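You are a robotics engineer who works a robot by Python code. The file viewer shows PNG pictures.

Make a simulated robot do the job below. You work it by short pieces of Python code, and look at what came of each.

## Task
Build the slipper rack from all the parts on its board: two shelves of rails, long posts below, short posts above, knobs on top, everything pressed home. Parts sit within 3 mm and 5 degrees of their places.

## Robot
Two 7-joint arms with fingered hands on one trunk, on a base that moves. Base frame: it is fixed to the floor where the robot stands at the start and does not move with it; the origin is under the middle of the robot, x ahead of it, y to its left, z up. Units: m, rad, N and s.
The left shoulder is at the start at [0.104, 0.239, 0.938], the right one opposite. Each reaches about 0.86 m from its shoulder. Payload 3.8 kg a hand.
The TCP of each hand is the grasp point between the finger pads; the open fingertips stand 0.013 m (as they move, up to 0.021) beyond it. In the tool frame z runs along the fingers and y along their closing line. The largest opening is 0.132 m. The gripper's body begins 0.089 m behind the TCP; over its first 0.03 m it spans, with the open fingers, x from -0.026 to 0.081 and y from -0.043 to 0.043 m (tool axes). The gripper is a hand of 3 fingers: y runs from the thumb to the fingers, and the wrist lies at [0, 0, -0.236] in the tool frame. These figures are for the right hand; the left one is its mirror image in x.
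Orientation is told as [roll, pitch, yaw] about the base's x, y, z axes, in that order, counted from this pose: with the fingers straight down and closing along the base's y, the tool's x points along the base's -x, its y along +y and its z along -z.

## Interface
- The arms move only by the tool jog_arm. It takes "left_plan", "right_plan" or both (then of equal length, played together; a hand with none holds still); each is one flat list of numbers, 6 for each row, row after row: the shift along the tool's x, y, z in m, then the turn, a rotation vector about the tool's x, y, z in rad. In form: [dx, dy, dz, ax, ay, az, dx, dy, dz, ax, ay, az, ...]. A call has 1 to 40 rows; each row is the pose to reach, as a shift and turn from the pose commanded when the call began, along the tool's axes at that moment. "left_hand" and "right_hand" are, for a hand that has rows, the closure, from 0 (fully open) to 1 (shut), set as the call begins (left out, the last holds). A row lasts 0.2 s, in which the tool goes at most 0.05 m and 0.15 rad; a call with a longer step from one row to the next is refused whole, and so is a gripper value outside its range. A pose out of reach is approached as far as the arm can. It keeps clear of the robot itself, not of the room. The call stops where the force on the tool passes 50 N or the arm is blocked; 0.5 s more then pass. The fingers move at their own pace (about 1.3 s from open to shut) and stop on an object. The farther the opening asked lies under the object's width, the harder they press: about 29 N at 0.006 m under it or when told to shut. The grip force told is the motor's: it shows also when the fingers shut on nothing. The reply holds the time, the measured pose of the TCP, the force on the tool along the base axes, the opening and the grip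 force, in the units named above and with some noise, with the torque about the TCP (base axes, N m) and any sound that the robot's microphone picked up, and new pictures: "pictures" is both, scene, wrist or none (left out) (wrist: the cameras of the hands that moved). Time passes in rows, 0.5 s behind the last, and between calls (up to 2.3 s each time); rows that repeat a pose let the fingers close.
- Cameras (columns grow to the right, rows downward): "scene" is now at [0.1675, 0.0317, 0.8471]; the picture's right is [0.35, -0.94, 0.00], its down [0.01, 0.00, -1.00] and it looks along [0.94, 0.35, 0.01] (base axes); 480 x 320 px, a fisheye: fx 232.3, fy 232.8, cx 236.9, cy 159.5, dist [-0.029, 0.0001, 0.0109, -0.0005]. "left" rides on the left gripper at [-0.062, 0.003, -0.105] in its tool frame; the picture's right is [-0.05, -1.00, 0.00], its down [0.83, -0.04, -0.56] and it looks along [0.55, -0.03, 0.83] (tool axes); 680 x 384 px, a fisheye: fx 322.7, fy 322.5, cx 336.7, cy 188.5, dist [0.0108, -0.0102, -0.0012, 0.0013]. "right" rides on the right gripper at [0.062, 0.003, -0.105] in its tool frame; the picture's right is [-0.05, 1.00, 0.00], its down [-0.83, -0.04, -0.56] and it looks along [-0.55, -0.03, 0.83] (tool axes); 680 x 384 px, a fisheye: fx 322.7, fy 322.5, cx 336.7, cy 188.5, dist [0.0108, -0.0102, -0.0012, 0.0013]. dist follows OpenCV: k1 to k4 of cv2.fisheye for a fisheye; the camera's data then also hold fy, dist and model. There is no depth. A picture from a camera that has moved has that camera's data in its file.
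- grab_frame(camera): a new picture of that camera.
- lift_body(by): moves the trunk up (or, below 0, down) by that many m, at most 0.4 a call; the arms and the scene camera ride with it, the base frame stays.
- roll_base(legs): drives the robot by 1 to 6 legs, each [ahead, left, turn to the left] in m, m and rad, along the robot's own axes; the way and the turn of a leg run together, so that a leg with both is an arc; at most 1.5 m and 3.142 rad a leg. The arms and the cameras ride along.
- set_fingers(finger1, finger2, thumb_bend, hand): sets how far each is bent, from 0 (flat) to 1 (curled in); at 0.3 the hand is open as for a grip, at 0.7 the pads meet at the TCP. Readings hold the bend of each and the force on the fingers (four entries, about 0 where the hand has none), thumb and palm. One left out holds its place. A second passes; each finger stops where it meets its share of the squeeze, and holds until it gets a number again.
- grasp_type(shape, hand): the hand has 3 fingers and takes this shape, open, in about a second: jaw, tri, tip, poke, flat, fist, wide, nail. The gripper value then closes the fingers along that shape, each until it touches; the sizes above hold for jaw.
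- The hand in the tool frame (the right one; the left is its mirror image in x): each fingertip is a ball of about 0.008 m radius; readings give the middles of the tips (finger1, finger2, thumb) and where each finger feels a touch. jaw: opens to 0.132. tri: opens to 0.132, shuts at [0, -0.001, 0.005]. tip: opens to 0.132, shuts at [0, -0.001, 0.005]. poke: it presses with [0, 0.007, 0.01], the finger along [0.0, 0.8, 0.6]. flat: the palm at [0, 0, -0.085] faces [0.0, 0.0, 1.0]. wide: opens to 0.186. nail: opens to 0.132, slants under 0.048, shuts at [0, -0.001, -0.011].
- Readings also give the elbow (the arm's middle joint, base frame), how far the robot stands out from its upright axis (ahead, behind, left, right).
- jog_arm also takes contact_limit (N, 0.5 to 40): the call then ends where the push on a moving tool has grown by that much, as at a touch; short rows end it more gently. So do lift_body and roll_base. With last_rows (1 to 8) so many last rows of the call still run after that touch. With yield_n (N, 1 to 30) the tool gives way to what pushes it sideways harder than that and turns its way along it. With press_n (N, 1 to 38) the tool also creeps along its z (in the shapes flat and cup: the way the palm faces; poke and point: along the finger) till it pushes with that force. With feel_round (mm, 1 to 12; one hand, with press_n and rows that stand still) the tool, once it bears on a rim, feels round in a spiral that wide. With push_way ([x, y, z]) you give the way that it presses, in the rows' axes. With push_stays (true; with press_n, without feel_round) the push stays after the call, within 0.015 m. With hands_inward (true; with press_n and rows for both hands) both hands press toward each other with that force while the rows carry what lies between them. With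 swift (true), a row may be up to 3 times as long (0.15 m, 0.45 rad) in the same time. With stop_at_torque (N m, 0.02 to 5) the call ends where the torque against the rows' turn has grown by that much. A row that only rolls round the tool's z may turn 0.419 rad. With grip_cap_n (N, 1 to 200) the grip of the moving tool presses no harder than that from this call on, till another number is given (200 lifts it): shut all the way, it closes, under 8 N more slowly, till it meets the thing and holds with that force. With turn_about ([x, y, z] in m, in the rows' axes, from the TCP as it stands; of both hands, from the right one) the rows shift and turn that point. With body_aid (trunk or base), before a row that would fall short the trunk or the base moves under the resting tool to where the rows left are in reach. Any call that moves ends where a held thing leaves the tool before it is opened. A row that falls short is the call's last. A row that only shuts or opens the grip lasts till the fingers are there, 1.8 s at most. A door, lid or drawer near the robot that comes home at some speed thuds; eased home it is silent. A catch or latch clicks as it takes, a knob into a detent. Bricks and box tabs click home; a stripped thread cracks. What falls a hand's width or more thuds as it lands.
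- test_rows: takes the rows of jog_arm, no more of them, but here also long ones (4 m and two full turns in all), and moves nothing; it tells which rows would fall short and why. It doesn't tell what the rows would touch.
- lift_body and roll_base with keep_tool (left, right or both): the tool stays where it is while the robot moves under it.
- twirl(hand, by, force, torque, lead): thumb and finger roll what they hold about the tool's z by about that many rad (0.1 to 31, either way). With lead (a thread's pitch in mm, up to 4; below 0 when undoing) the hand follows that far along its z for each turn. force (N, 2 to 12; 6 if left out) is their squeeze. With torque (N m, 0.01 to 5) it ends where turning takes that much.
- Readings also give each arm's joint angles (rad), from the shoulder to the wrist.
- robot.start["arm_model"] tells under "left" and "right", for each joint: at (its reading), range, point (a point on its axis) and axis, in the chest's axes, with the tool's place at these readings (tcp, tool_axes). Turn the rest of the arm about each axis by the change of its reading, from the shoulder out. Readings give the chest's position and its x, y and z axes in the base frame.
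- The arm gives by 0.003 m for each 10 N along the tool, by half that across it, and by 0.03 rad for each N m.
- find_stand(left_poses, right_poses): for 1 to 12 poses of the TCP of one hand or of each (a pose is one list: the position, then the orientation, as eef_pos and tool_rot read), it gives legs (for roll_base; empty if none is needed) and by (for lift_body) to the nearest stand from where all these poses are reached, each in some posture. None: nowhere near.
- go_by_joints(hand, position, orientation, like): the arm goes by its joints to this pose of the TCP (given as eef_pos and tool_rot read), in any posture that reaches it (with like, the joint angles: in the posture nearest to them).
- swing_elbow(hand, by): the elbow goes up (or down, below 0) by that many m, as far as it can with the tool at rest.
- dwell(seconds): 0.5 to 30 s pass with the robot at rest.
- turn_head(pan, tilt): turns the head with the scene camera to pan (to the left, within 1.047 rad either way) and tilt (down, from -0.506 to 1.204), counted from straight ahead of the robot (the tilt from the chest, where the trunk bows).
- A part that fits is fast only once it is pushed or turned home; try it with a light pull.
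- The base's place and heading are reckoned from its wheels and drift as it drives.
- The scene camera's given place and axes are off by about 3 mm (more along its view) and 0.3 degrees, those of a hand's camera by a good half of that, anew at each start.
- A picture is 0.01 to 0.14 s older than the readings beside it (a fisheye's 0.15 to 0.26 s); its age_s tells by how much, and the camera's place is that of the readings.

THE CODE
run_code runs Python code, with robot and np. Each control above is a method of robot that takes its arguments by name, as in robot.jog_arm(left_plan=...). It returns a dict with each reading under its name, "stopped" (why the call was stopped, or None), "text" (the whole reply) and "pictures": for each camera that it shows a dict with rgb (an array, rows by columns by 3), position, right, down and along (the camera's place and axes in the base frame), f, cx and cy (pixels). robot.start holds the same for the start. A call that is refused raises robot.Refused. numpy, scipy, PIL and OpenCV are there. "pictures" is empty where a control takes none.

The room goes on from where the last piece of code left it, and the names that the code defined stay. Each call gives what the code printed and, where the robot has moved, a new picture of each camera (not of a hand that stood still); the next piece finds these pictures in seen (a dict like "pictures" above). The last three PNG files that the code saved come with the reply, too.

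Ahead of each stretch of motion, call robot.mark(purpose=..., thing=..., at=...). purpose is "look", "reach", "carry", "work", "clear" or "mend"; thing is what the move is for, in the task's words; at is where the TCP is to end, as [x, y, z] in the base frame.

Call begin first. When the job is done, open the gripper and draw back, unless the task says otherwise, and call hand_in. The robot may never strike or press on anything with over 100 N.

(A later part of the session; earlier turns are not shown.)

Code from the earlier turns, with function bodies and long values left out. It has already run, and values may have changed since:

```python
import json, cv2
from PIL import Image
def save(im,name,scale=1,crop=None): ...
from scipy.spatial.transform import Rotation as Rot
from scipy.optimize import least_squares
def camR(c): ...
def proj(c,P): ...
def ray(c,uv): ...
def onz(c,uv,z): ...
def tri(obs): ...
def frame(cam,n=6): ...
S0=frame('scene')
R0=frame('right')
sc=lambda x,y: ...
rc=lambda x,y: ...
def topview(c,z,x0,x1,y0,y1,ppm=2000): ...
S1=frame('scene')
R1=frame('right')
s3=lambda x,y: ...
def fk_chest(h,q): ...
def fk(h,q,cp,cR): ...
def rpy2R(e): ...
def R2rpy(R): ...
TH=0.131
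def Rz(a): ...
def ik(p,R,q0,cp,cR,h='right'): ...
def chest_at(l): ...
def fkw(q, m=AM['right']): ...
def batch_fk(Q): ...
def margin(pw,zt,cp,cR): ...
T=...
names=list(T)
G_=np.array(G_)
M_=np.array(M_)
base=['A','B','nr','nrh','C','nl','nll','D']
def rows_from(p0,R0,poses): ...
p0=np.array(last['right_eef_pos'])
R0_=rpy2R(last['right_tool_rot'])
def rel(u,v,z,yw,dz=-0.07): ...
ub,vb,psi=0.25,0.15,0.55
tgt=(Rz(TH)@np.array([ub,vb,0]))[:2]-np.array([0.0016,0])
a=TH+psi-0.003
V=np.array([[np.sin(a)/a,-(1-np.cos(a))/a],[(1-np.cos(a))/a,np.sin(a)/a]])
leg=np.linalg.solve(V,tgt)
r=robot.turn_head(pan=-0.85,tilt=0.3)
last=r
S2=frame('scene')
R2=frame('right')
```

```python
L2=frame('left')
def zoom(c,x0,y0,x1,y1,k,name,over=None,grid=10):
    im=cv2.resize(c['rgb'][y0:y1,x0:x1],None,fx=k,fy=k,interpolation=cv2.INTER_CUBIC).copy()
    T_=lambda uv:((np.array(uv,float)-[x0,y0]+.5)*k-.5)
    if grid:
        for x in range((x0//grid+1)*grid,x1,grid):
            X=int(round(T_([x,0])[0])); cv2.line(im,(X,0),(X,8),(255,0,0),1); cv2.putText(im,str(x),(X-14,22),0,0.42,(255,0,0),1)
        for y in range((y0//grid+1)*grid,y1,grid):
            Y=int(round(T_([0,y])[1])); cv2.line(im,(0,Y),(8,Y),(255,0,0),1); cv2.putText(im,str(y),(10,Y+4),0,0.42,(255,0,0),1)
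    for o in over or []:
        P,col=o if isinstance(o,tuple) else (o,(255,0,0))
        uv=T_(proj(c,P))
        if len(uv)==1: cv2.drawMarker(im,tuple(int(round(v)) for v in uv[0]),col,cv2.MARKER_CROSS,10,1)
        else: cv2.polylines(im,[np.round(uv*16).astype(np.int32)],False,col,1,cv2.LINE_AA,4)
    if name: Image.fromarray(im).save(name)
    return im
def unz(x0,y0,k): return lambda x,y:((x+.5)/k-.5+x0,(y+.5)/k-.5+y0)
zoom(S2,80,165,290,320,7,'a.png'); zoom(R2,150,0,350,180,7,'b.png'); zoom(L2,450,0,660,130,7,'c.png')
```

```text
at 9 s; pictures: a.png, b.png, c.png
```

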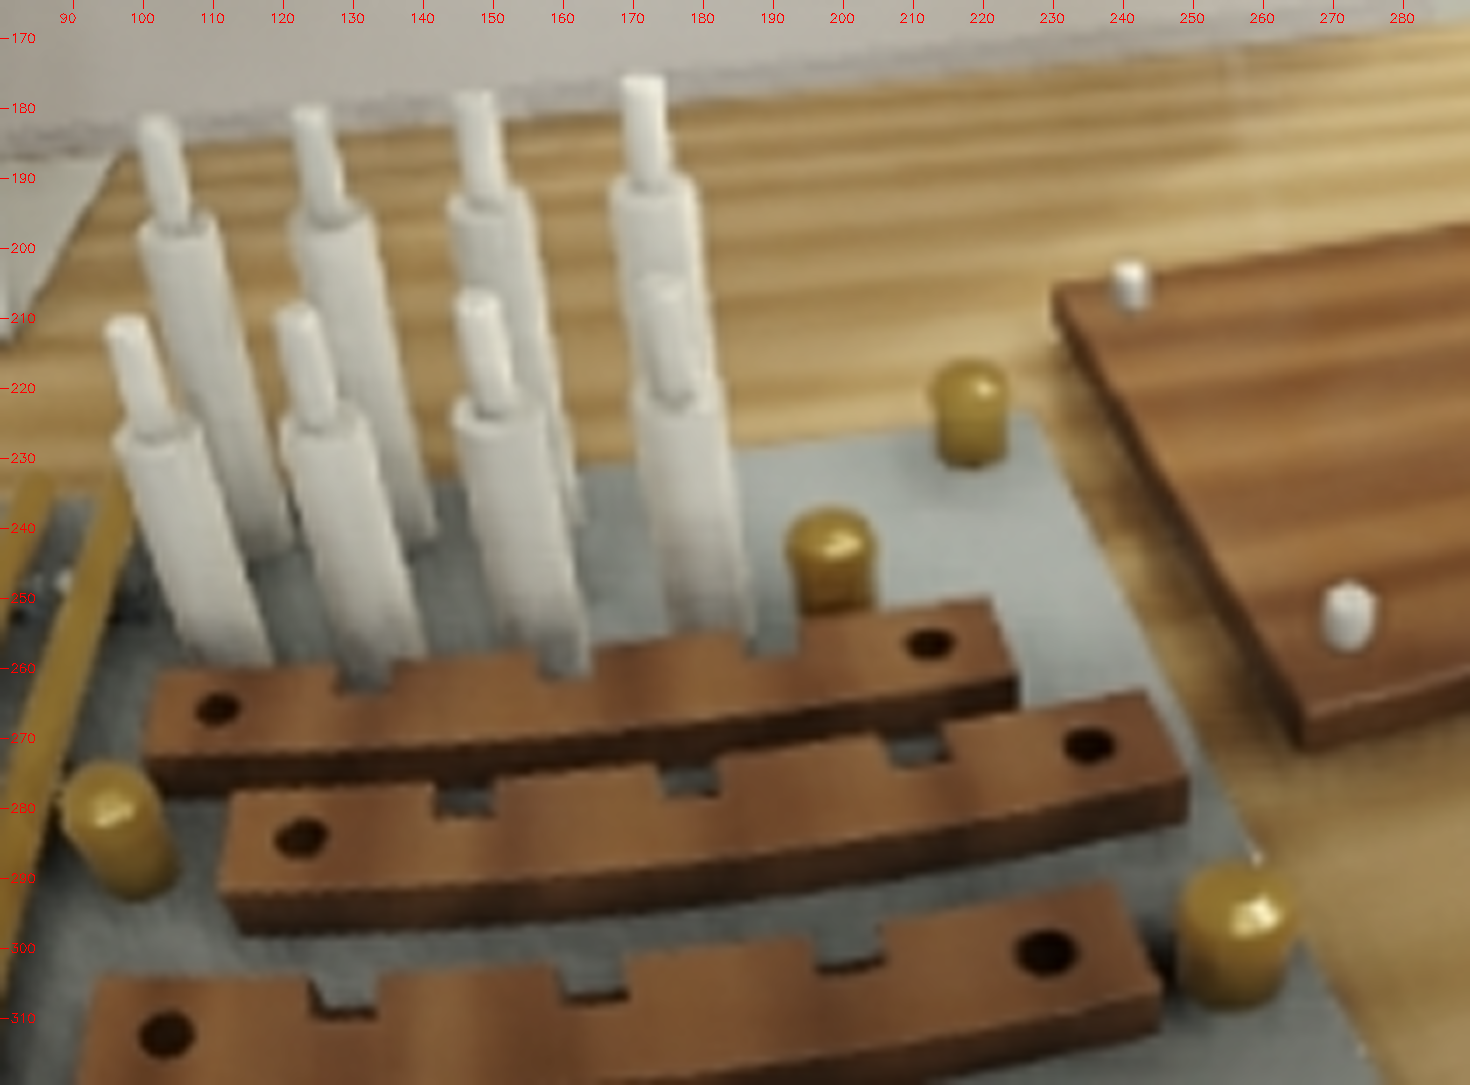

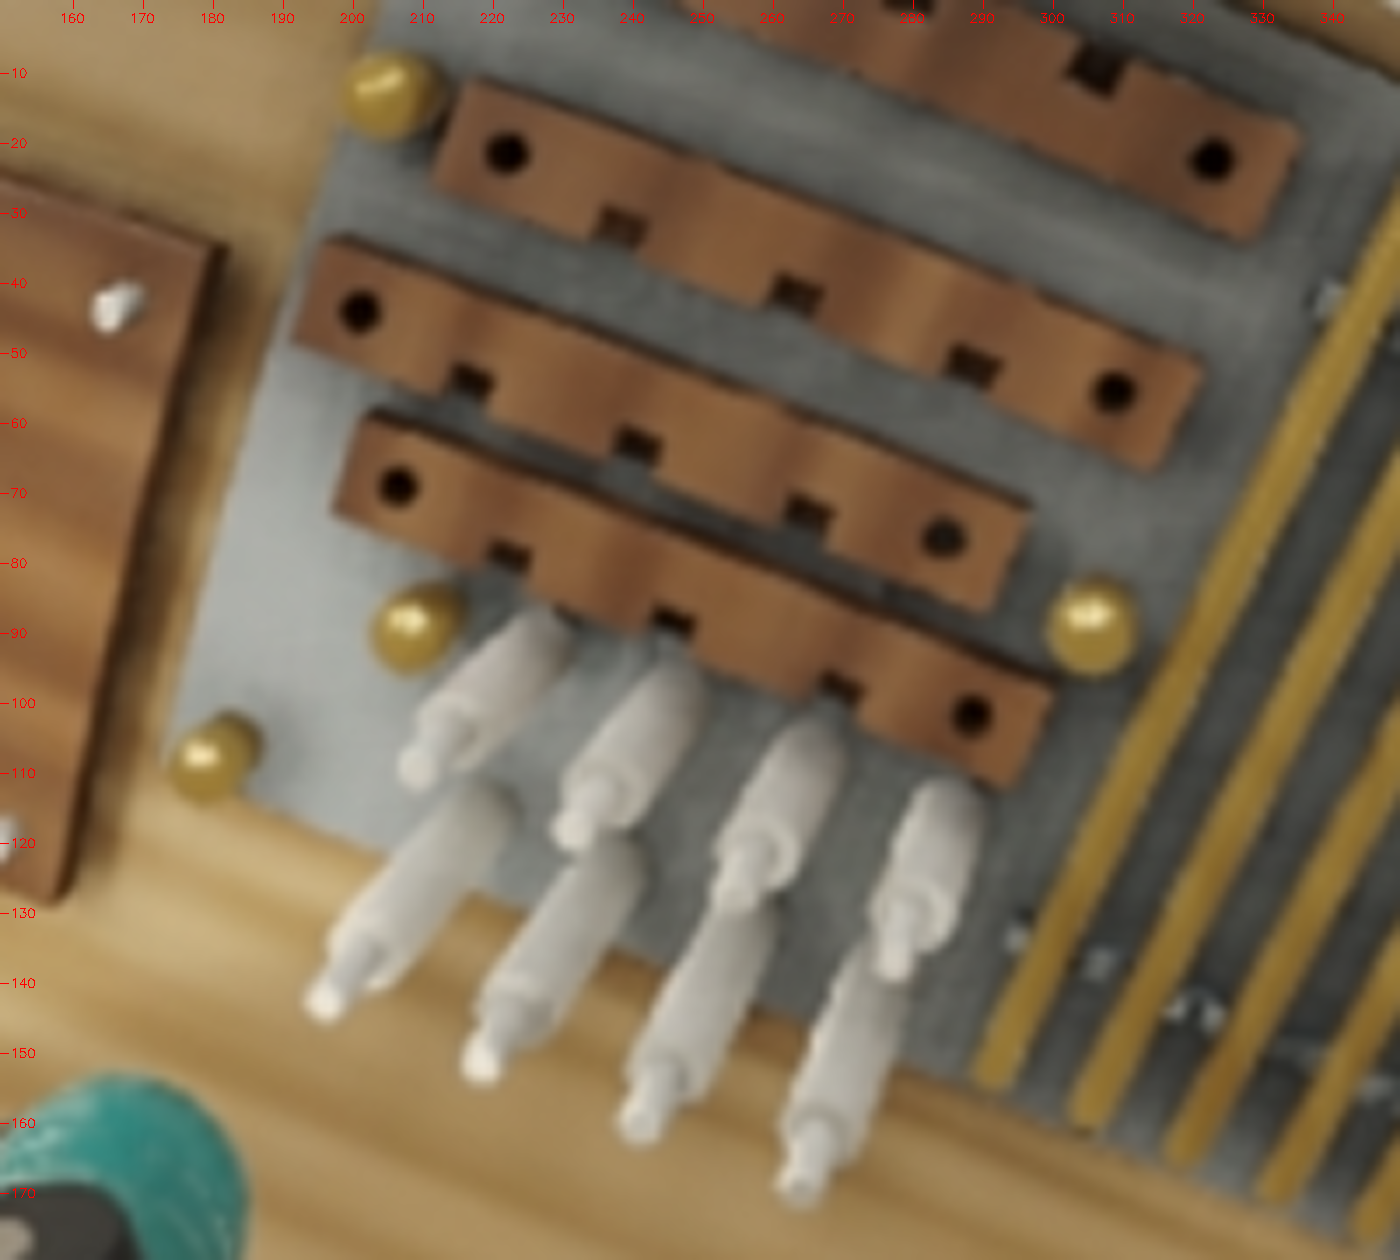

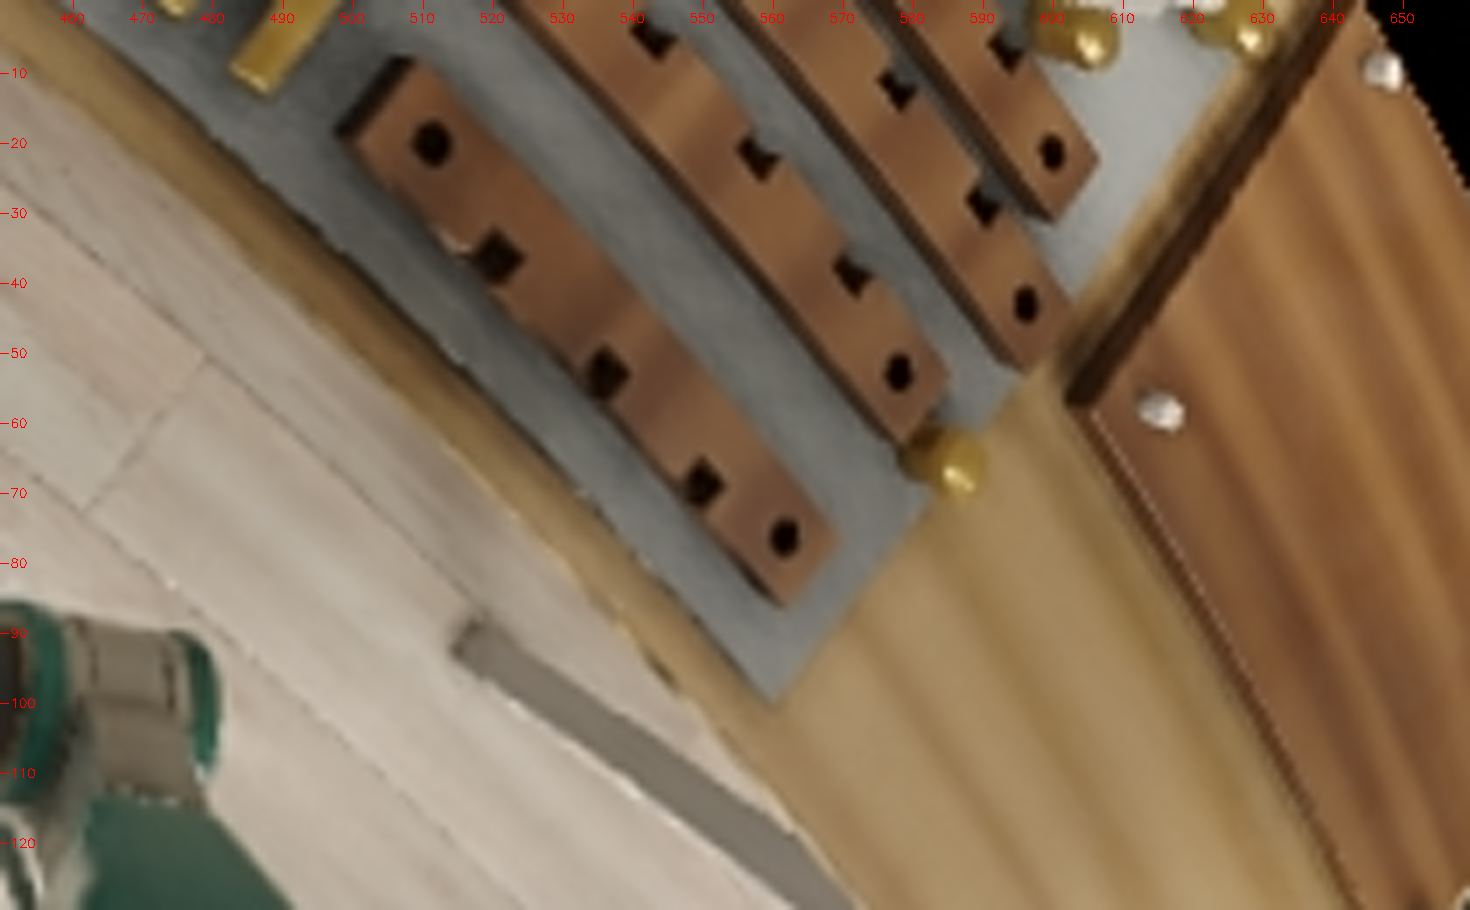

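```python
def blob(c,uv,rad,dark=True):
    g=c['rgb'].astype(float).mean(2) if dark else c['rgb'].astype(float).min(2)
    uv=np.array(uv,float)
    for it in range(4):
        x0,y0=int(uv[0]-rad-1),int(uv[1]-rad-1); x1,y1=int(uv[0]+rad+3),int(uv[1]+rad+3)
        if x0<0 or y0<0 or x1>g.shape[1] or y1>g.shape[0]: return None
        X,Y=np.meshgrid(np.arange(x0,x1),np.arange(y0,y1)); d=np.hypot(X-uv[0],Y-uv[1]); G=g[y0:y1,x0:x1]
        bg=np.median(G[(d>rad-1)&(d<=rad+.5)]); w=(bg-G) if dark else (G-bg); w=w*(d<=rad); pk=w.max()
        w=np.clip((w/pk-0.25)/0.5,0,1); uv=np.array([(w*X).sum(),(w*Y).sum()])/w.sum()
    return uv
a=unz(80,165,7); b=unz(150,0,7); l=unz(450,0,7)
views={'S0':(S0,'scene',0),'R0':(R0,'right',0),'S1':(S1,'scene',0),'R1':(R1,'right',0),'S2':(S2,'scene',1),'R2':(R2,'right',1),'L2':(L2,'left',1)}
OBS=[]
def add(v,n,uv,s=0.3): 
    if uv is not None: OBS.append((v,n,np.array(uv,float),s))
for n,p in {'b4L':(217,709),'b4R':(930,644),'b3L':(301,838),'b3R':(1088,745),'b2L':(166,1035),'b2R':(1046,953)}.items(): add('S2',n,blob(S2,a(*p),6),0.15)
for n,p in {'b4L':(971,715),'b4R':(398,486),'b3L':(943,538),'b3R':(360,312),'b2L':(1113,392),'b2R':(507,153),'b1L':(1212,160)}.items(): add('R2',n,blob(R2,b(*p),5),0.15)
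for n,p in {'b1L':(432,144),'b1R':(785,538),'b2R':(899,372),'b3R':(1025,304),'b4R':(1052,153)}.items(): add('L2',n,blob(L2,l(*p),4),0.2)
r1=unz(370,70,6)
for n,p in {'b1R':(386,328),'b2R':(404,520),'b3R':(335,677),'b4R':(411,767)}.items(): add('R1',n,blob(R1,r1(*p),4.5),0.15)
for n,p in {'b1R':(781,253),'b2R':(783,365),'b3R':(736,452),'b4R':(776,498)}.items(): add('R0',n,blob(R0,rc(*p),5.5),0.15)
for n,p in {'L1':(642,84),'L2':(475,99),'L3':(312,114),'L4':(157,124),'s1':(666,283),'s2':(478,298),'s3':(298,313),'s4':(126,324),'pFL':(1129,270),'pNL':(1349,596)}.items(): add('S2',n,a(*p),0.5)
for n,p in {'L1':(324,1002),'L2':(481,1064),'L3':(641,1123),'L4':(801,1184),'s1':(418,768),'s2':(573,830),'s3':(735,892),'s4':(895,958),'pNL':(109,314)}.items(): add('R2',n,b(*p),0.4)
for n,p in {'L1':(629,1150),'L2':(745,1127),'s1':(618,976),'s2':(738,954),'pNL':(136,769),'pFL':(170,1125)}.items(): add('R1',n,r1(*p),0.5)
s1=unz(35,90,7)
for n,p in {'L1':(1175,88),'L2':(1069,91),'L3':(968,96),'L4':(869,97),'s1':(1134,180),'s2':(1021,180),'s4':(815,186)}.items(): add('S1',n,s1(*p),0.6)
r25=unz(0,0,2.5)
add('R2','pNR',r25(155,28),0.6); add('R2','pFR',r25(135,203),0.6); add('R2','pFL',r25(372,302),0.6)
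add('S2','pNR',s3(1162,642),0.6); add('S2','pFR',s3(1029,556),0.6)
add('R0','pNR',rc(101,570),0.6); add('R0','pFR',rc(197,728),0.6); add('R0','pNL',rc(613,509),0.6);add('R0','pFL',rc(624,683),0.6)
CAL={k:np.zeros(6) for k in('scene','right','left')}; DR=np.zeros(3); VD={}
def corr(c,kind,epoch=1,cal=None,dr=None,vd=None):
    d=(cal or CAL)[kind]; R=camR(c); p=np.array(c['position'])
    p=p+R@d[:3]; R=R@Rot.from_rotvec(d[3:]).as_matrix()
    if vd is not None: p=p+vd[:3]; R=Rot.from_rotvec(vd[3:]).as_matrix()@R
    if epoch==0:
        dr=DR if dr is None else dr; p=Rz(dr[2])@p+[dr[0],dr[1],0]; R=Rz(dr[2])@R
    o=dict(c); o['position']=p; o['right'],o['down'],o['along']=R.T; return o
PTS={}
def bundle(verbose=True):
    global DR
    nm=sorted({o[1] for o in OBS}); vs=list(views)
    for n in nm:
        if n not in PTS: PTS[n]=tri([(corr(*views[v]),uv) for v,m,uv,s in OBS if m==n])[0]
    x0=np.r_[np.concatenate([CAL[k] for k in CAL]),DR,np.concatenate([VD.get(v,np.zeros(6)) for v in vs]),np.concatenate([PTS[n] for n in nm])]
    byv={v:[o for o in OBS if o[0]==v] for v in vs}
    def unpack(x):
        cal={k:x[6*i:6*i+6] for i,k in enumerate(CAL)}; return cal,x[18:21],x[21:21+6*len(vs)].reshape(-1,6),dict(zip(nm,x[21+6*len(vs):].reshape(-1,3)))
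    def f(x,rep=False):
        cal,dr,vd,P=unpack(x); res=[]
        for i,v in enumerate(vs):
            if not byv[v]: continue
            c=corr(*views[v],cal=cal,dr=dr,vd=vd[i]); e=proj(c,[P[o[1]] for o in byv[v]])-np.array([o[2] for o in byv[v]])
            if rep: print(v,'rms',np.sqrt((e**2).mean()).round(2),'worst',byv[v][int(np.abs(e).max(1).argmax())][1],np.abs(e).max().round(2),vd[i]*1000)
            res.append((e/np.array([o[3] for o in byv[v]])[:,None]).ravel())
        res+=[cal['scene']/[.002,.002,.004,.004,.004,.004],cal['right']/[.0012,.0012,.002,.0025,.0025,.0025],cal['left']/[.0012,.0012,.002,.0025,.0025,.0025],dr/[.02,.02,.03],(vd/[.0003,.0003,.0003,.0006,.0006,.0006]).ravel()]
        return np.concatenate(res)
    s=least_squares(f,x0,x_scale=0.001,loss='soft_l1',f_scale=2)
    cal,DR,vd,P=unpack(s.x); CAL.update(cal); PTS.update(P); VD.update(dict(zip(vs,vd)))
    if verbose:
        f(s.x,True); print({k:v*1000 for k,v in CAL.items()},DR)
bundle()
for n in sorted(PTS): print(n,PTS[n],(Rz(-TH)@PTS[n])[:2])
for i in '1234': d=PTS[f'b{i}L']-PTS[f'b{i}R']; print(i,np.linalg.norm(d),np.arctan2(-d[0],d[1]))
```

```text
R0 rms 0.23 worst pFL 0.59 [-0.0548  0.2112 -0.0155  0.3387  0.0767  0.4017]
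S1 rms 0.16 worst s1 0.28 [ 0.0281 -0.0452  0.0425  0.054  -0.1115 -0.1432]
R1 rms 0.29 worst pNL 0.79 [ 0.0271 -0.1615  0.0528 -0.2494 -0.2005 -0.2575]
S2 rms 0.29 worst pFR 0.9 [ 0.0042  0.022  -0.0463 -0.1031  0.1673  0.1075]
R2 rms 0.22 worst pNR 0.8 [ 0.0382 -0.0276 -0.0098 -0.0574 -0.0998 -0.2256]
L2 rms 0.07 worst b1L 0.14 [-0.0429  0.0073 -0.0236  0.0468  0.1329  0.0661]
{'scene': array([ 1.3195, -0.0689,  2.8626, -1.2266,  2.8615, -4.0199]), 'right': array([-0.0371,  0.0577, -1.4279, -3.5377, -1.1358,  1.2338]), 'left': array([-0.5413,  0.1646,  1.7088, -1.2811, -1.1385, -2.3308])} [ 0.0024 -0.0076  0.0099]
L1 [0.8262 0.2869 0.9079] [0.8566 0.1766]
L2 [0.8198 0.3338 0.9077] [0.8564 0.2238]
L3 [0.8125 0.3801 0.9072] [0.8552 0.2707]
L4 [0.8044 0.4263 0.9085] [0.8532 0.3176]
b1L [0.5311 0.3778 0.7845] [0.5759 0.3052]
b1R [0.5566 0.1886 0.7836] [0.5765 0.1143]
b2L [0.6096 0.3923 0.7476] [0.6556 0.3094]
b2R [0.6293 0.2024 0.7842] [0.6504 0.1184]
b3L [0.6658 0.3721 0.7838] [0.7087 0.2819]
b3R [0.6926 0.1837 0.7845] [0.7107 0.0916]
b4L [0.709  0.4069 0.7842] [0.7561 0.3108]
b4R [0.7352 0.2186 0.7847] [0.7575 0.1207]
pFL [0.914  0.1364 0.7937] [0.924  0.0159]
pFR [ 0.9584 -0.1905  0.7951] [ 0.9253 -0.3141]
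pNL [0.7275 0.11   0.792 ] [0.7356 0.0141]
pNR [ 0.772  -0.2188  0.7916] [ 0.7368 -0.3178]
s1 [0.7657 0.2784 0.8782] [0.7955 0.176 ]
s2 [0.7589 0.325  0.879 ] [0.7948 0.2231]
s3 [0.752  0.3717 0.879 ] [0.7941 0.2703]
s4 [0.7459 0.4185 0.8786] [0.7941 0.3175]
1 0.19093962959205135 0.13408907289222405
2 0.19445227075766872 0.10367569557867946
3 0.1903504163787822 0.1414058833382757
4 0.19015668820663198 0.1381216826245381
at 9 s; pictures: none, as the robot has not moved
```

```python
TH=0.138
def W(u,v,z): return Rz(TH)@np.array([u,v,z],float)
def UV(p): return Rz(-TH)@np.array(p,float)
def RY(y): return rpy2R([0,0,TH+y])
from scipy.spatial.transform import Slerp
RCAM=np.array([[-0.05,1,0],[-0.83,-0.04,-0.56],[-0.55,-0.03,0.83]])
def state(n=8):
    L=[robot.grab_frame(camera='right') for i in range(n)]
    return L
g=robot.grab_frame(camera='right'); print(g['text'],[k for k in g])
print([robot.grab_frame(camera='right')['pictures']['right']['position'] for i in range(3)])
def cur(r=None):
    r=r or last; return np.array(r['right_eef_pos']),rpy2R(r['right_tool_rot'])
def plan(p0,R0,way,vl=0.042,vr=0.135,blend=0.04,acc=0.014,vend=None):
    P=[np.array(p0,float)]+[np.array(w[0],float) for w in way]; Rs=[R0]+[w[1] for w in way]
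    sl=Slerp(np.arange(len(P)),Rot.from_matrix(np.array(Rs)))
    n=len(P)-1; t=np.linspace(0,n,400*n+1); X=np.stack([np.interp(t,np.arange(n+1),[p[k] for p in P]) for k in range(3)],1); tt=t.copy()
    for i in range(1,n):
        la,lb=np.linalg.norm(P[i]-P[i-1]),np.linalg.norm(P[i+1]-P[i])
        if min(la,lb)<1e-6: continue
        bl=way[i-1][2] if len(way[i-1])>2 else blend
        fa,fb=min(bl/la,0.5),min(bl/lb,0.5)
        if fa<=0: continue
        mk=(t>=i-fa)&(t<=i+fb); s=((t[mk]-(i-fa))/(fa+fb))[:,None]
        A=P[i]+(P[i-1]-P[i])*fa; B=P[i]+(P[i+1]-P[i])*fb
        X[mk]=(1-s)**2*A+2*s*(1-s)*P[i]+s*s*B; tt[mk]=((1-s)**2*(i-fa)+2*s*(1-s)*i+s*s*(i+fb))[:,0]
    RR=sl(np.clip(tt,0,n)); dl=np.linalg.norm(np.diff(X,axis=0),axis=1); da=(RR[:-1].inv()*RR[1:]).magnitude()
    ds=np.maximum(dl,da*vl/vr)+1e-9; S=np.r_[0,np.cumsum(ds)]; Sm=(S[1:]+S[:-1])/2
    v=np.minimum(vl,np.minimum(np.sqrt(2*acc*Sm),np.sqrt(2*(vend or acc)*(S[-1]-Sm))))
    Tm=np.r_[0,np.cumsum(ds/v)]; N=max(1,int(np.ceil(Tm[-1]))); tr=np.linspace(0,Tm[-1],N+1)[1:]
    Xr=np.stack([np.interp(tr,Tm,X[:,k]) for k in range(3)],1); Rr=sl(np.clip(np.interp(tr,Tm,tt),0,n)).as_matrix()
    return list(zip(Xr,Rr))
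def brief(r):
    p,R=cur(r); return f"stop={r['stopped']} uvz={UV(p)} rpy={np.array(r['right_tool_rot'])-[0,0,TH]} F={r['right_wrist_force']} T={r['right_torque']} w={r['right_width']} g={r['right_grasp_force']} q={r['right_joint angles']}"
KNOWN=('time_s','left_','right_eef','right_tool','right_wrist','right_torque','right_width','right_grasp','right_shape','right_bend','right_finger','right_joint','right_elbow','trunk','robot x','stands','chest','head')
def extra(r): return [l for l in r['text'].split('\n') if not l.startswith(KNOWN)]
def jog(poses,test=False,quiet=False,**kw):
    global last
    p0,R0=cur(); rows=rows_from(p0,R0,poses)
    if test:
        t=robot.test_rows(right_plan=rows); print('test:',len(poses),t['text'].split('\n')[0] if 'every row' in t['text'] else t['text']); return 'every row is in reach' in t['text']
    last=robot.jog_arm(right_plan=rows,**kw)
    if not quiet: print(brief(last),extra(last))
    return last
def go(way,hand=None,pk={},check=True,**kw):
    p0,R0=cur(); ps=plan(p0,R0,way,**pk)
    if check and not jog(ps,test=True): raise RuntimeError('not in reach')
    if hand is not None: kw['right_hand']=hand
    return jog(ps,**kw)
def mark(p,thing,at): robot.mark(purpose=p,thing=thing,at=[round(float(x),4) for x in at])
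# check the reach of the job from here
p0,R0_=cur(); Y=-np.pi/2
for n,seq in {'posts':[(0.8,0.25,1.05,-0.7),(0.857,0.318,0.86,Y),(0.857,0.3,1.0,Y),(0.925,0.016,1.07,Y),(0.925,-0.315,1.07,Y),(0.925,-0.315,0.87,Y),(0.736,-0.315,0.87,Y),(0.736,0.016,0.87,Y)],
              'E':[(0.75,0.4,1.0,0),(0.70,0.51,0.785,0)],'F-':[(0.65,0.2,0.95,-0.8),(0.576,0.21,0.777,Y)],'G':[(0.7,0.2,0.95,0),(0.645,0.078,0.78,0)]}.items():
    jog([(W(*s[:3]),RY(s[3])) for s in seq],test=True)
hov=PTS['L1']+[0,0,0.04]
mark('reach','long post',PTS['L1']+[0,0,-0.045])
go([(hov+[-0.03,0.01,0.07],RY(Y+0.25),0.06),(hov,RY(Y))],hand=0.66)
R3=frame('right');S3=frame('scene'); save(R3['rgb'],'a.png',2.3); print(last['right_fingertips'],last['right_bend'])
```

```text
taken ['stopped', 'text', 'taken', 'pictures']
[array([0.4737, 0.3728, 1.427 ]), array([0.4737, 0.3728, 1.427 ]), array([0.4737, 0.3728, 1.427 ])]
test: 8 every row is in reach
test: 2 right hand would fall short: row 2 (row 2: the arm is stretched; short by 0.047 m and 0.0 rad; the last pose is in reach with the trunk moved by -0.15 m; with body_aid the robot looks for a place from which the rows are in reach)
right fingertips at the last pose, as now bent (base frame): [[0.599, 0.672, 0.779], [0.623, 0.676, 0.779], [0.631, 0.526, 0.781]]
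test: 2 every row is in reach
test: 2 every row is in reach
test: 19 every row is in reach
stop=None uvz=[0.8565 0.1708 0.9451] rpy=[-0.004  0.001 -1.569] F=[-0.5, -0.2, -0.8] T=[0.0, -0.06, -0.01] w=0.0444 g=0.1 q=[1.909, 1.093, -1.873, 1.454, 1.948, -1.218, 1.131] ["right joints allow a turn about the tool's z of: [1.92, -4.189]"]
[[0.0123, 0.0299, 0.0056], [-0.0125, 0.0296, 0.0058], [0.0, -0.031, 0.0042]] [0.57, 0.57, 0.56]
at 14 s; pictures: scene, right, a.png
```

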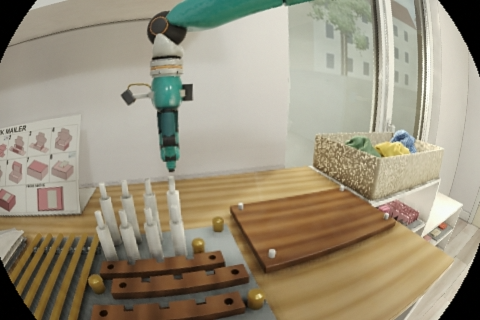

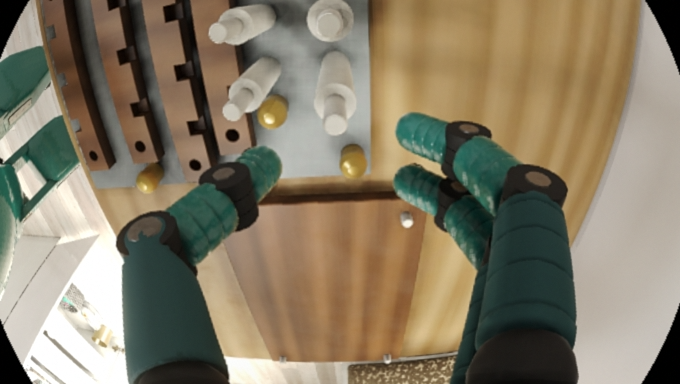

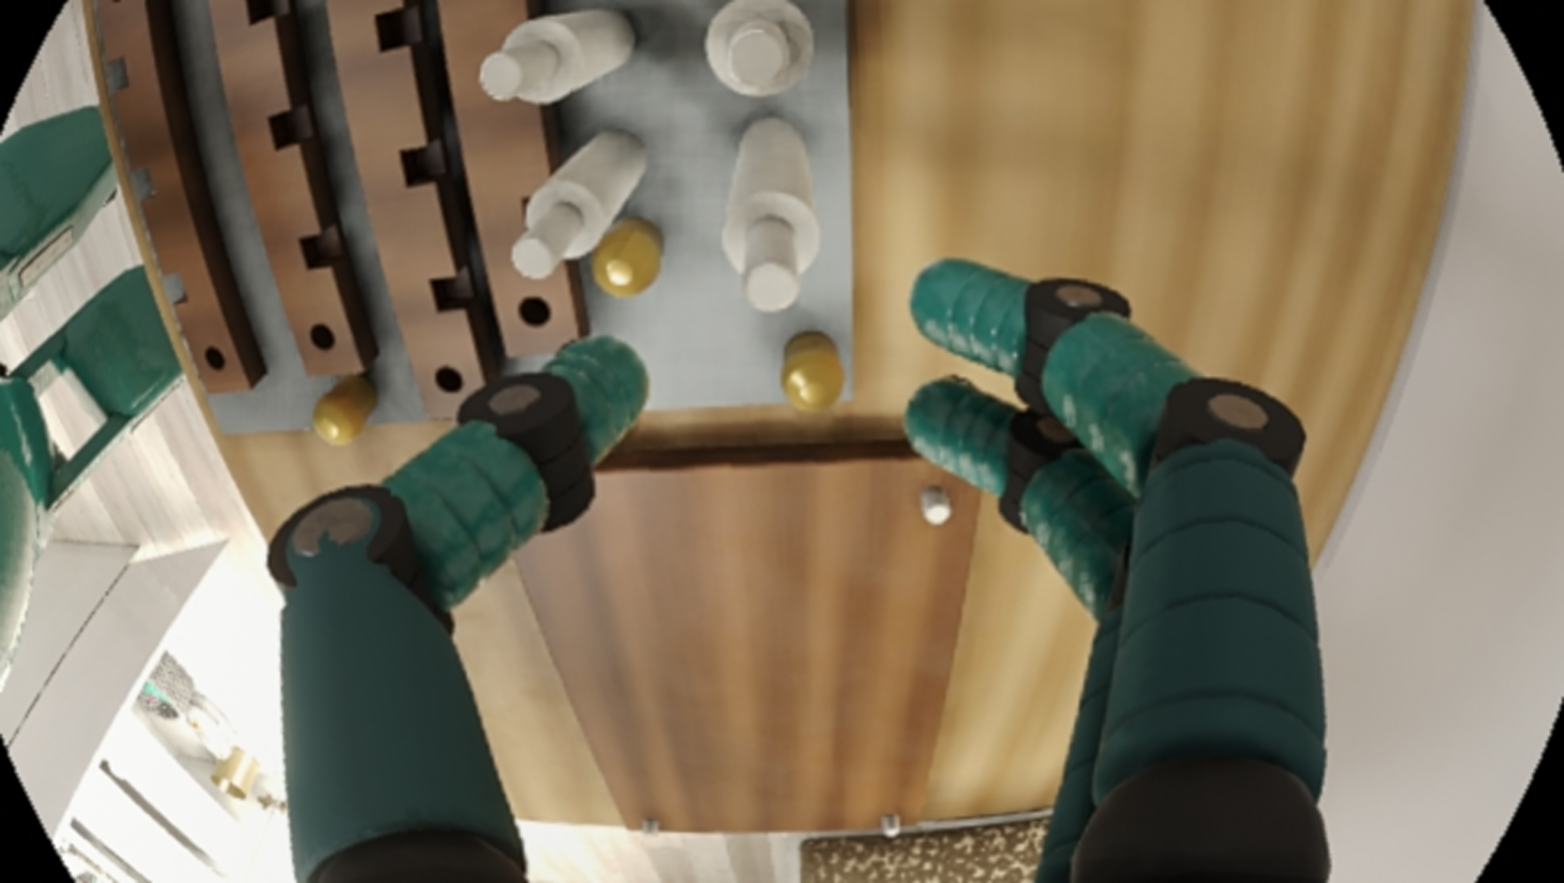

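```python
p,R=cur(); Rc=camR(R3); print(R.T@(R3['position']-p)); print(R.T@Rc)
MOUNT=[]
def logmount(c):
    p,R=cur(); MOUNT.append((R.T@(c['position']-p),R.T@camR(c)))
logmount(R3)
for c,(pp,rr) in [(R2,([0.5261,0.4062,1.3218],[-0.001,-0.004,0.643])),(R1,([0.3721,0.0073,1.2565],[0,0.001,-0.001])),(R0,([0.3724,0.0071,1.0979],[-0.001,0,-0.001]))]:
    RR=rpy2R(rr); MOUNT.append((RR.T@(c['position']-pp),RR.T@camR(c)))
for a_,b_ in MOUNT: print(a_,Rot.from_matrix(MOUNT[0][1].T@b_).as_rotvec())
def intool(c,uv,x):
    d=ray(c,uv)[0]@R; o=R.T@(c['position']-p); return o+d*(x-o[0])/d[0]
z23=unz(0,0,2.3)
print('f1 distal',intool(R3,z23(1078,295),0.022),'f1 mid',intool(R3,z23(1238,410),0.023),'thumb distal',intool(R3,z23(514,398),0.010),'thumb mid',intool(R3,z23(335,520),0.011))
def circ(P,r,n=(0,0,1),k=40):
    n=np.array(n,float);n/=np.linalg.norm(n); a=np.cross(n,[0.3,0.9,0.1]);a/=np.linalg.norm(a);b=np.cross(n,a); t=np.linspace(0,2*np.pi,k)[:,None]
    return np.array(P)+r*(a*np.cos(t)+b*np.sin(t))
C3=corr(R3,'right')
ov=[circ(PTS[n],0.005) for n in('L1','L2','s1','s2','pFL','b4R','b3R','b2R','b1R')]
for t in last['right_fingertips']:
    P=p+R@t; ov.append((circ(P,0.008,P-C3['position']),(255,255,0)))
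zoom(C3,190,0,450,240,5.5,'a.png',ov)
zoom(R3,190,0,450,240,5.5,'b.png')
```

```text
[ 0.0607  0.0044 -0.1065]
[[-0.0512 -0.8288 -0.5572]
 [ 0.9987 -0.0429 -0.028 ]
 [-0.0007 -0.5579  0.8299]]
[ 0.0607  0.0044 -0.1065] [0. 0. 0.]
[ 0.0615  0.0046 -0.1055] [ 0.0061 -0.0012  0.    ]
[ 0.0616  0.0033 -0.1065] [ 0.0044 -0.0004  0.0018]
[ 0.0625  0.0026 -0.105 ] [0.0035 0.0006 0.0031]
f1 distal [ 0.022   0.0435 -0.0181] f1 mid [ 0.023   0.0506 -0.0495] thumb distal [ 0.01   -0.0357 -0.0187] thumb mid [ 0.011  -0.0514 -0.0469]
at 14 s; pictures: a.png, b.png
```

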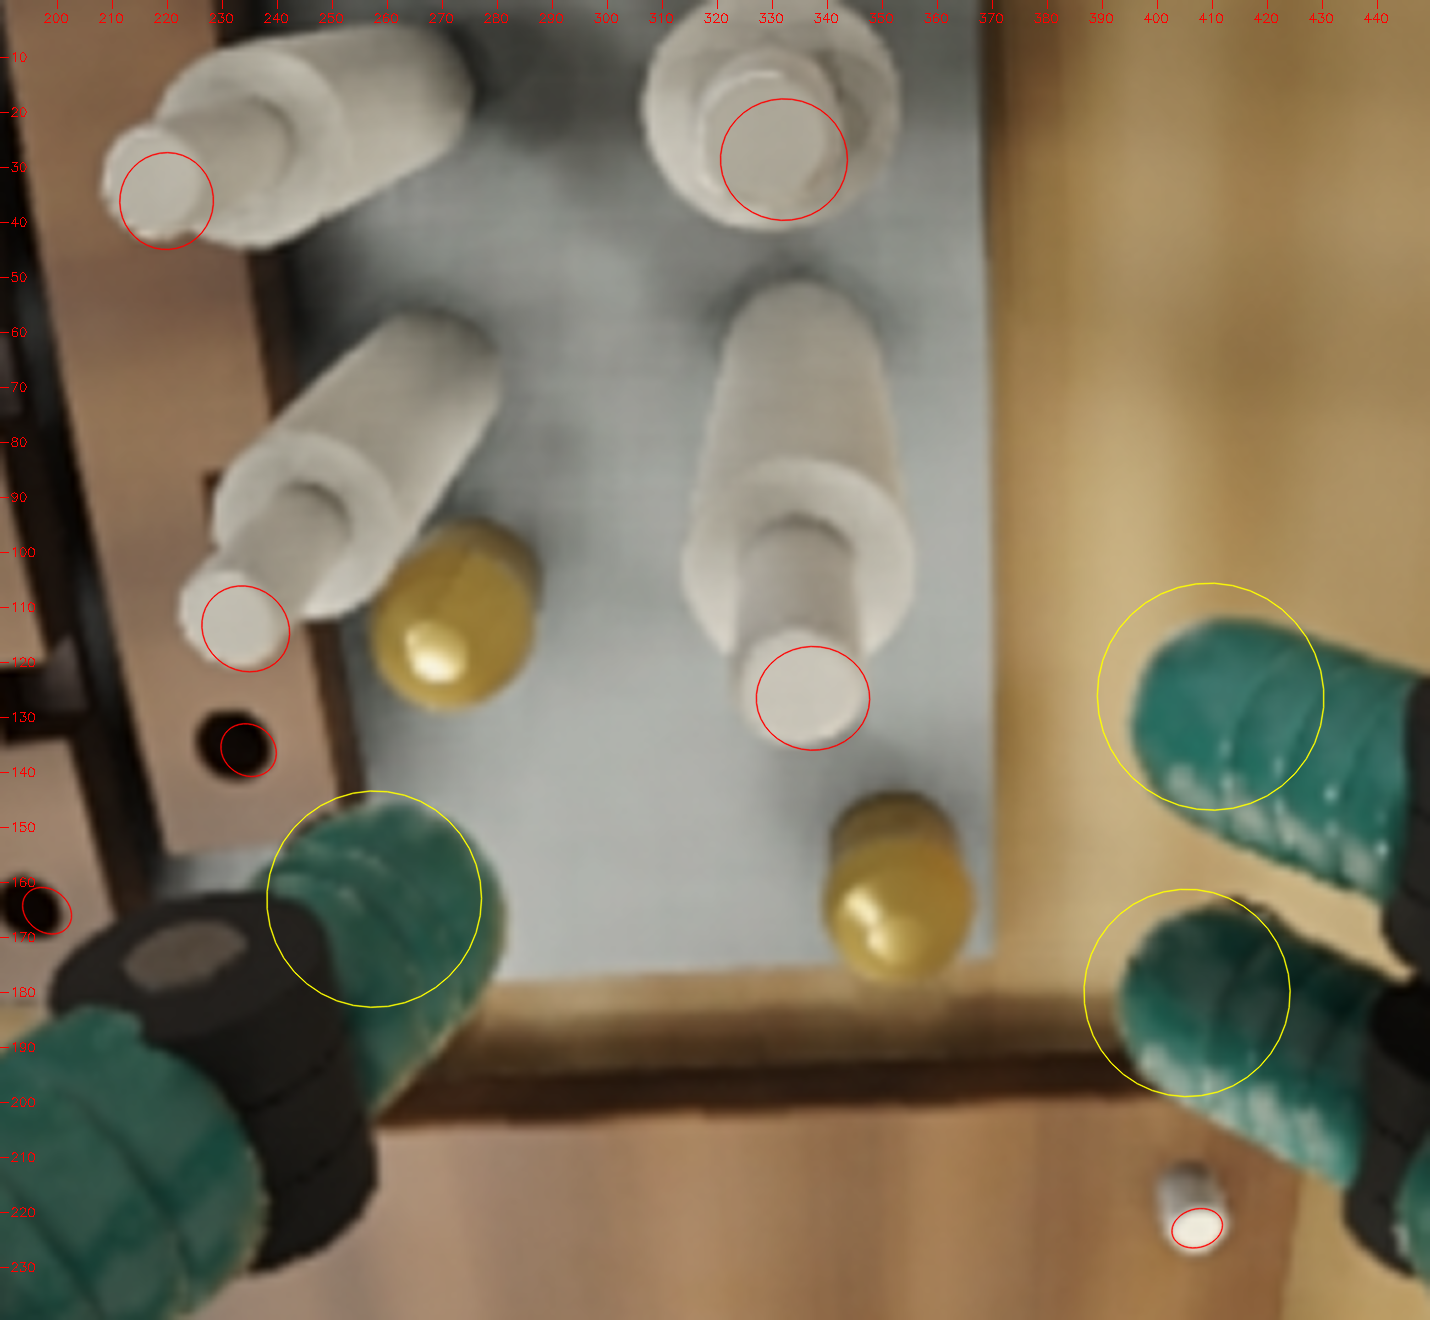

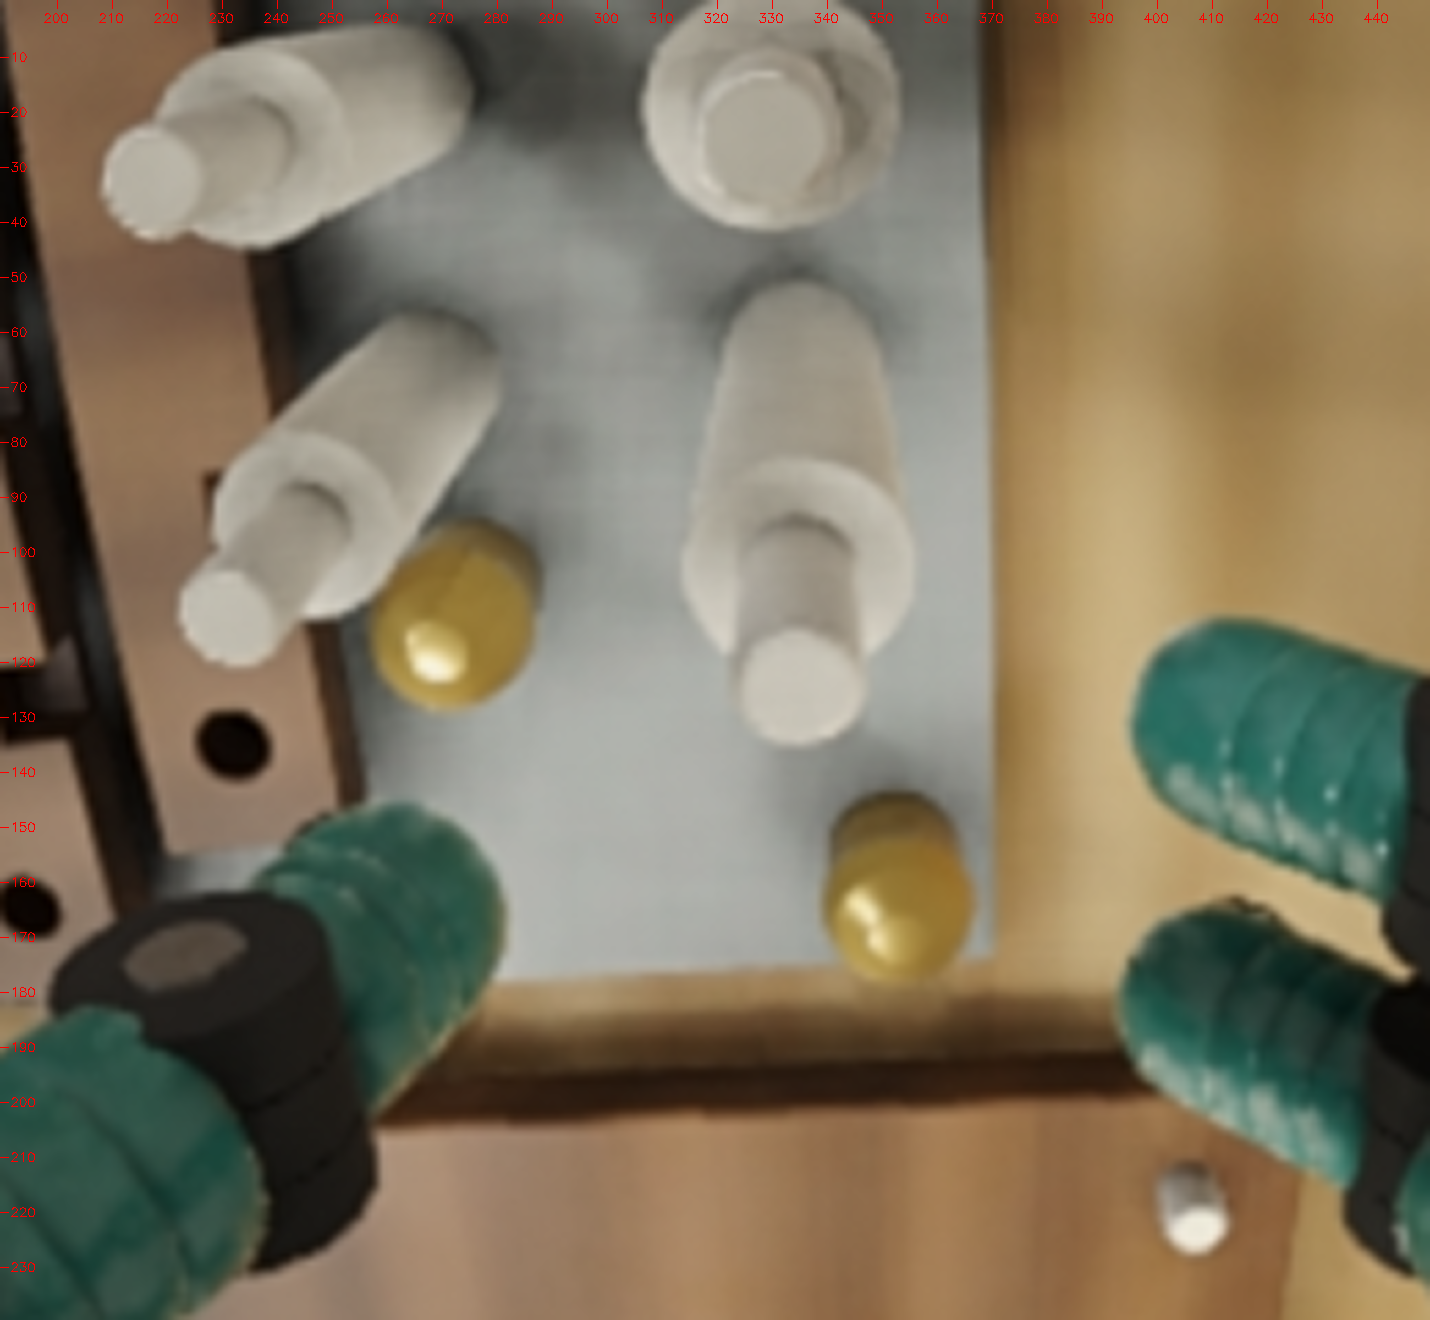

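```python
print(seen['right']['position'],R3['position'],seen['right']['along'],R3['along'], robot.grab_frame(camera='right')['pictures']['right']['position'])
print(last['right_eef_pos'],last['right_tool_rot'],last['chest position'],last['robot x, y, heading'],S3['position'],S2['position'])
views['R3']=(R3,'right',1); views['S3']=(S3,'scene',1)
z=unz(190,0,5.5)
for n,p_ in {'L1':(802,688),'L2':(767,137),'s1':(227,618),'s2':(151,181),'pFL':(1196,1230)}.items(): add('R3',n,z(*p_),0.3)
for n,p_ in {'b4R':(534,311),'b3R':(449,379),'b2R':(322,337),'b1R':(214,357)}.items(): add('R3',n,blob(R3,z23(*p_),9),0.2)
add('R3','pFR',z23(891,829),0.6); add('R3','pNR',z23(651,830),0.7)
for o in [o for o in OBS if o[0]=='S2' and o[1][0]=='b']: add('S3',o[1],blob(S3,o[2],6),0.15)
add('S2','b2L',a(166,1035) if callable(a) else None,0.4)
bundle()
for n in sorted(PTS): print(n,PTS[n],UV(PTS[n])[:2])
```

```text
[0.8212 0.3477 1.0516] [0.8212 0.3477 1.0516] [ 0.0465 -0.5553 -0.8303] [ 0.0465 -0.5553 -0.8303] [0.8212 0.3477 1.0516]
[0.8249, 0.287, 0.9451] [-0.004, 0.001, -1.431] [0.2286, 0.1744, 1.1722] [0.2343, 0.1768, 0.647] [0.4106 0.2276 1.0689] [0.4106 0.2275 1.068 ]
R0 rms 0.31 worst pFL 1.0 [ 0.0116  0.3438  0.0846  0.6457 -0.165   0.4534]
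S1 rms 0.22 worst s1 0.45 [ 0.0523 -0.0919  0.0593  0.0647 -0.1606 -0.288 ]
R1 rms 0.32 worst pNL 0.84 [-0.0635 -0.2219 -0.0066 -0.4628  0.0415 -0.1818]
S2 rms 0.37 worst pFR 1.3 [-0.0312  0.3402 -0.0425  0.1511  0.2288  0.6134]
R2 rms 0.17 worst pFR 0.57 [ 0.0505 -0.047   0.06   -0.1372 -0.1782 -0.2056]
L2 rms 0.08 worst b1R 0.13 [-0.0325  0.0046 -0.0165  0.0256  0.1617  0.0982]
R3 rms 0.14 worst pNR 0.56 [-0.0266 -0.0441 -0.1317  0.0371 -0.1246 -0.1046]
S3 rms 0.04 worst b3R 0.07 [ 0.0394 -0.223  -0.0084 -0.2235 -0.0184 -0.3054]
{'scene': array([ 0.6178, -0.6754,  3.144 , -1.0392,  2.1197, -2.436 ]), 'right': array([-0.1529,  0.0739, -0.2702, -3.2633,  0.235 ,  1.5427]), 'left': array([-0.3945,  0.1453,  1.204 , -1.9957, -0.8437, -3.0264])} [ 0.0027 -0.0032  0.007 ]
L1 [0.8253 0.2882 0.9091] [0.8571 0.1719]
L2 [0.8185 0.335  0.909 ] [0.8569 0.2193]
L3 [0.8109 0.3809 0.9089] [0.8555 0.2658]
L4 [0.8028 0.4268 0.9102] [0.8538 0.3124]
b1L [0.5308 0.3786 0.7865] [0.5779 0.302 ]
b1R [0.5558 0.1904 0.7872] [0.5767 0.1122]
b2L [0.6018 0.392  0.7861] [0.65   0.3055]
b2R [0.6284 0.2042 0.7871] [0.6505 0.1158]
b3L [0.6648 0.373  0.7862] [0.7098 0.278 ]
b3R [0.6912 0.1857 0.7871] [0.7102 0.0888]
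b4L [0.7077 0.4077 0.7868] [0.757  0.3065]
b4R [0.734  0.2204 0.7869] [0.7573 0.1173]
pFL [0.9131 0.1381 0.7958] [0.9234 0.0112]
pFR [ 0.9579 -0.1876  0.7944] [ 0.923  -0.3176]
pNL [0.7262 0.1124 0.7941] [0.7348 0.0115]
pNR [ 0.7712 -0.2151  0.7916] [ 0.7342 -0.3191]
s1 [0.7647 0.2799 0.8796] [0.7959 0.1721]
s2 [0.7583 0.3267 0.88  ] [0.796  0.2193]
s3 [0.7506 0.3725 0.8809] [0.7947 0.2657]
s4 [0.7445 0.4192 0.8804] [0.7951 0.3127]
at 14 s; pictures: none, as the robot has not moved
```

```python
MP=np.array([0.0622,0.0028,-0.105]); MR=MOUNT[3][1].copy()
def toolpose(c):
    R=camR(c)@MR.T; return np.array(c['position'])-R@MP,R
for c in(R0,R1,R2,R3):
    p,R=toolpose(c); print(p,R2rpy(R))
p,R=toolpose(R3); C3=corr(R3,'right')
ov=[circ(PTS[n],0.005) for n in('L1','L2','s1','s2','pFL','b4R','b3R','b2R','b1R')]
for n,dz in(('L1',0.030),('L2',0.030),('s1',0.030),('s2',0.030)):
    ov.append((circ(PTS[n]-[0,0,dz],0.011),(0,0,255))); ov.append((circ([*PTS[n][:2],0.769],0.011),(0,160,0)))
for t in last['right_fingertips']:
    P=p+R@t; ov.append((circ(P,0.008,P-C3['position']),(255,255,0)))
zoom(C3,190,0,450,240,5.5,'a.png',ov)
```

```text
[0.3721 0.0069 1.0979] [-0.001  0.    -0.001]
[0.3726 0.0077 1.258 ] [-0.0014  0.002  -0.0005]
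[0.5255 0.4077 1.3221] [-0.0041 -0.0012  0.6445]
[0.8266 0.2854 0.9468] [-0.0064 -0.0024 -1.4288]
at 14 s; pictures: a.png
```

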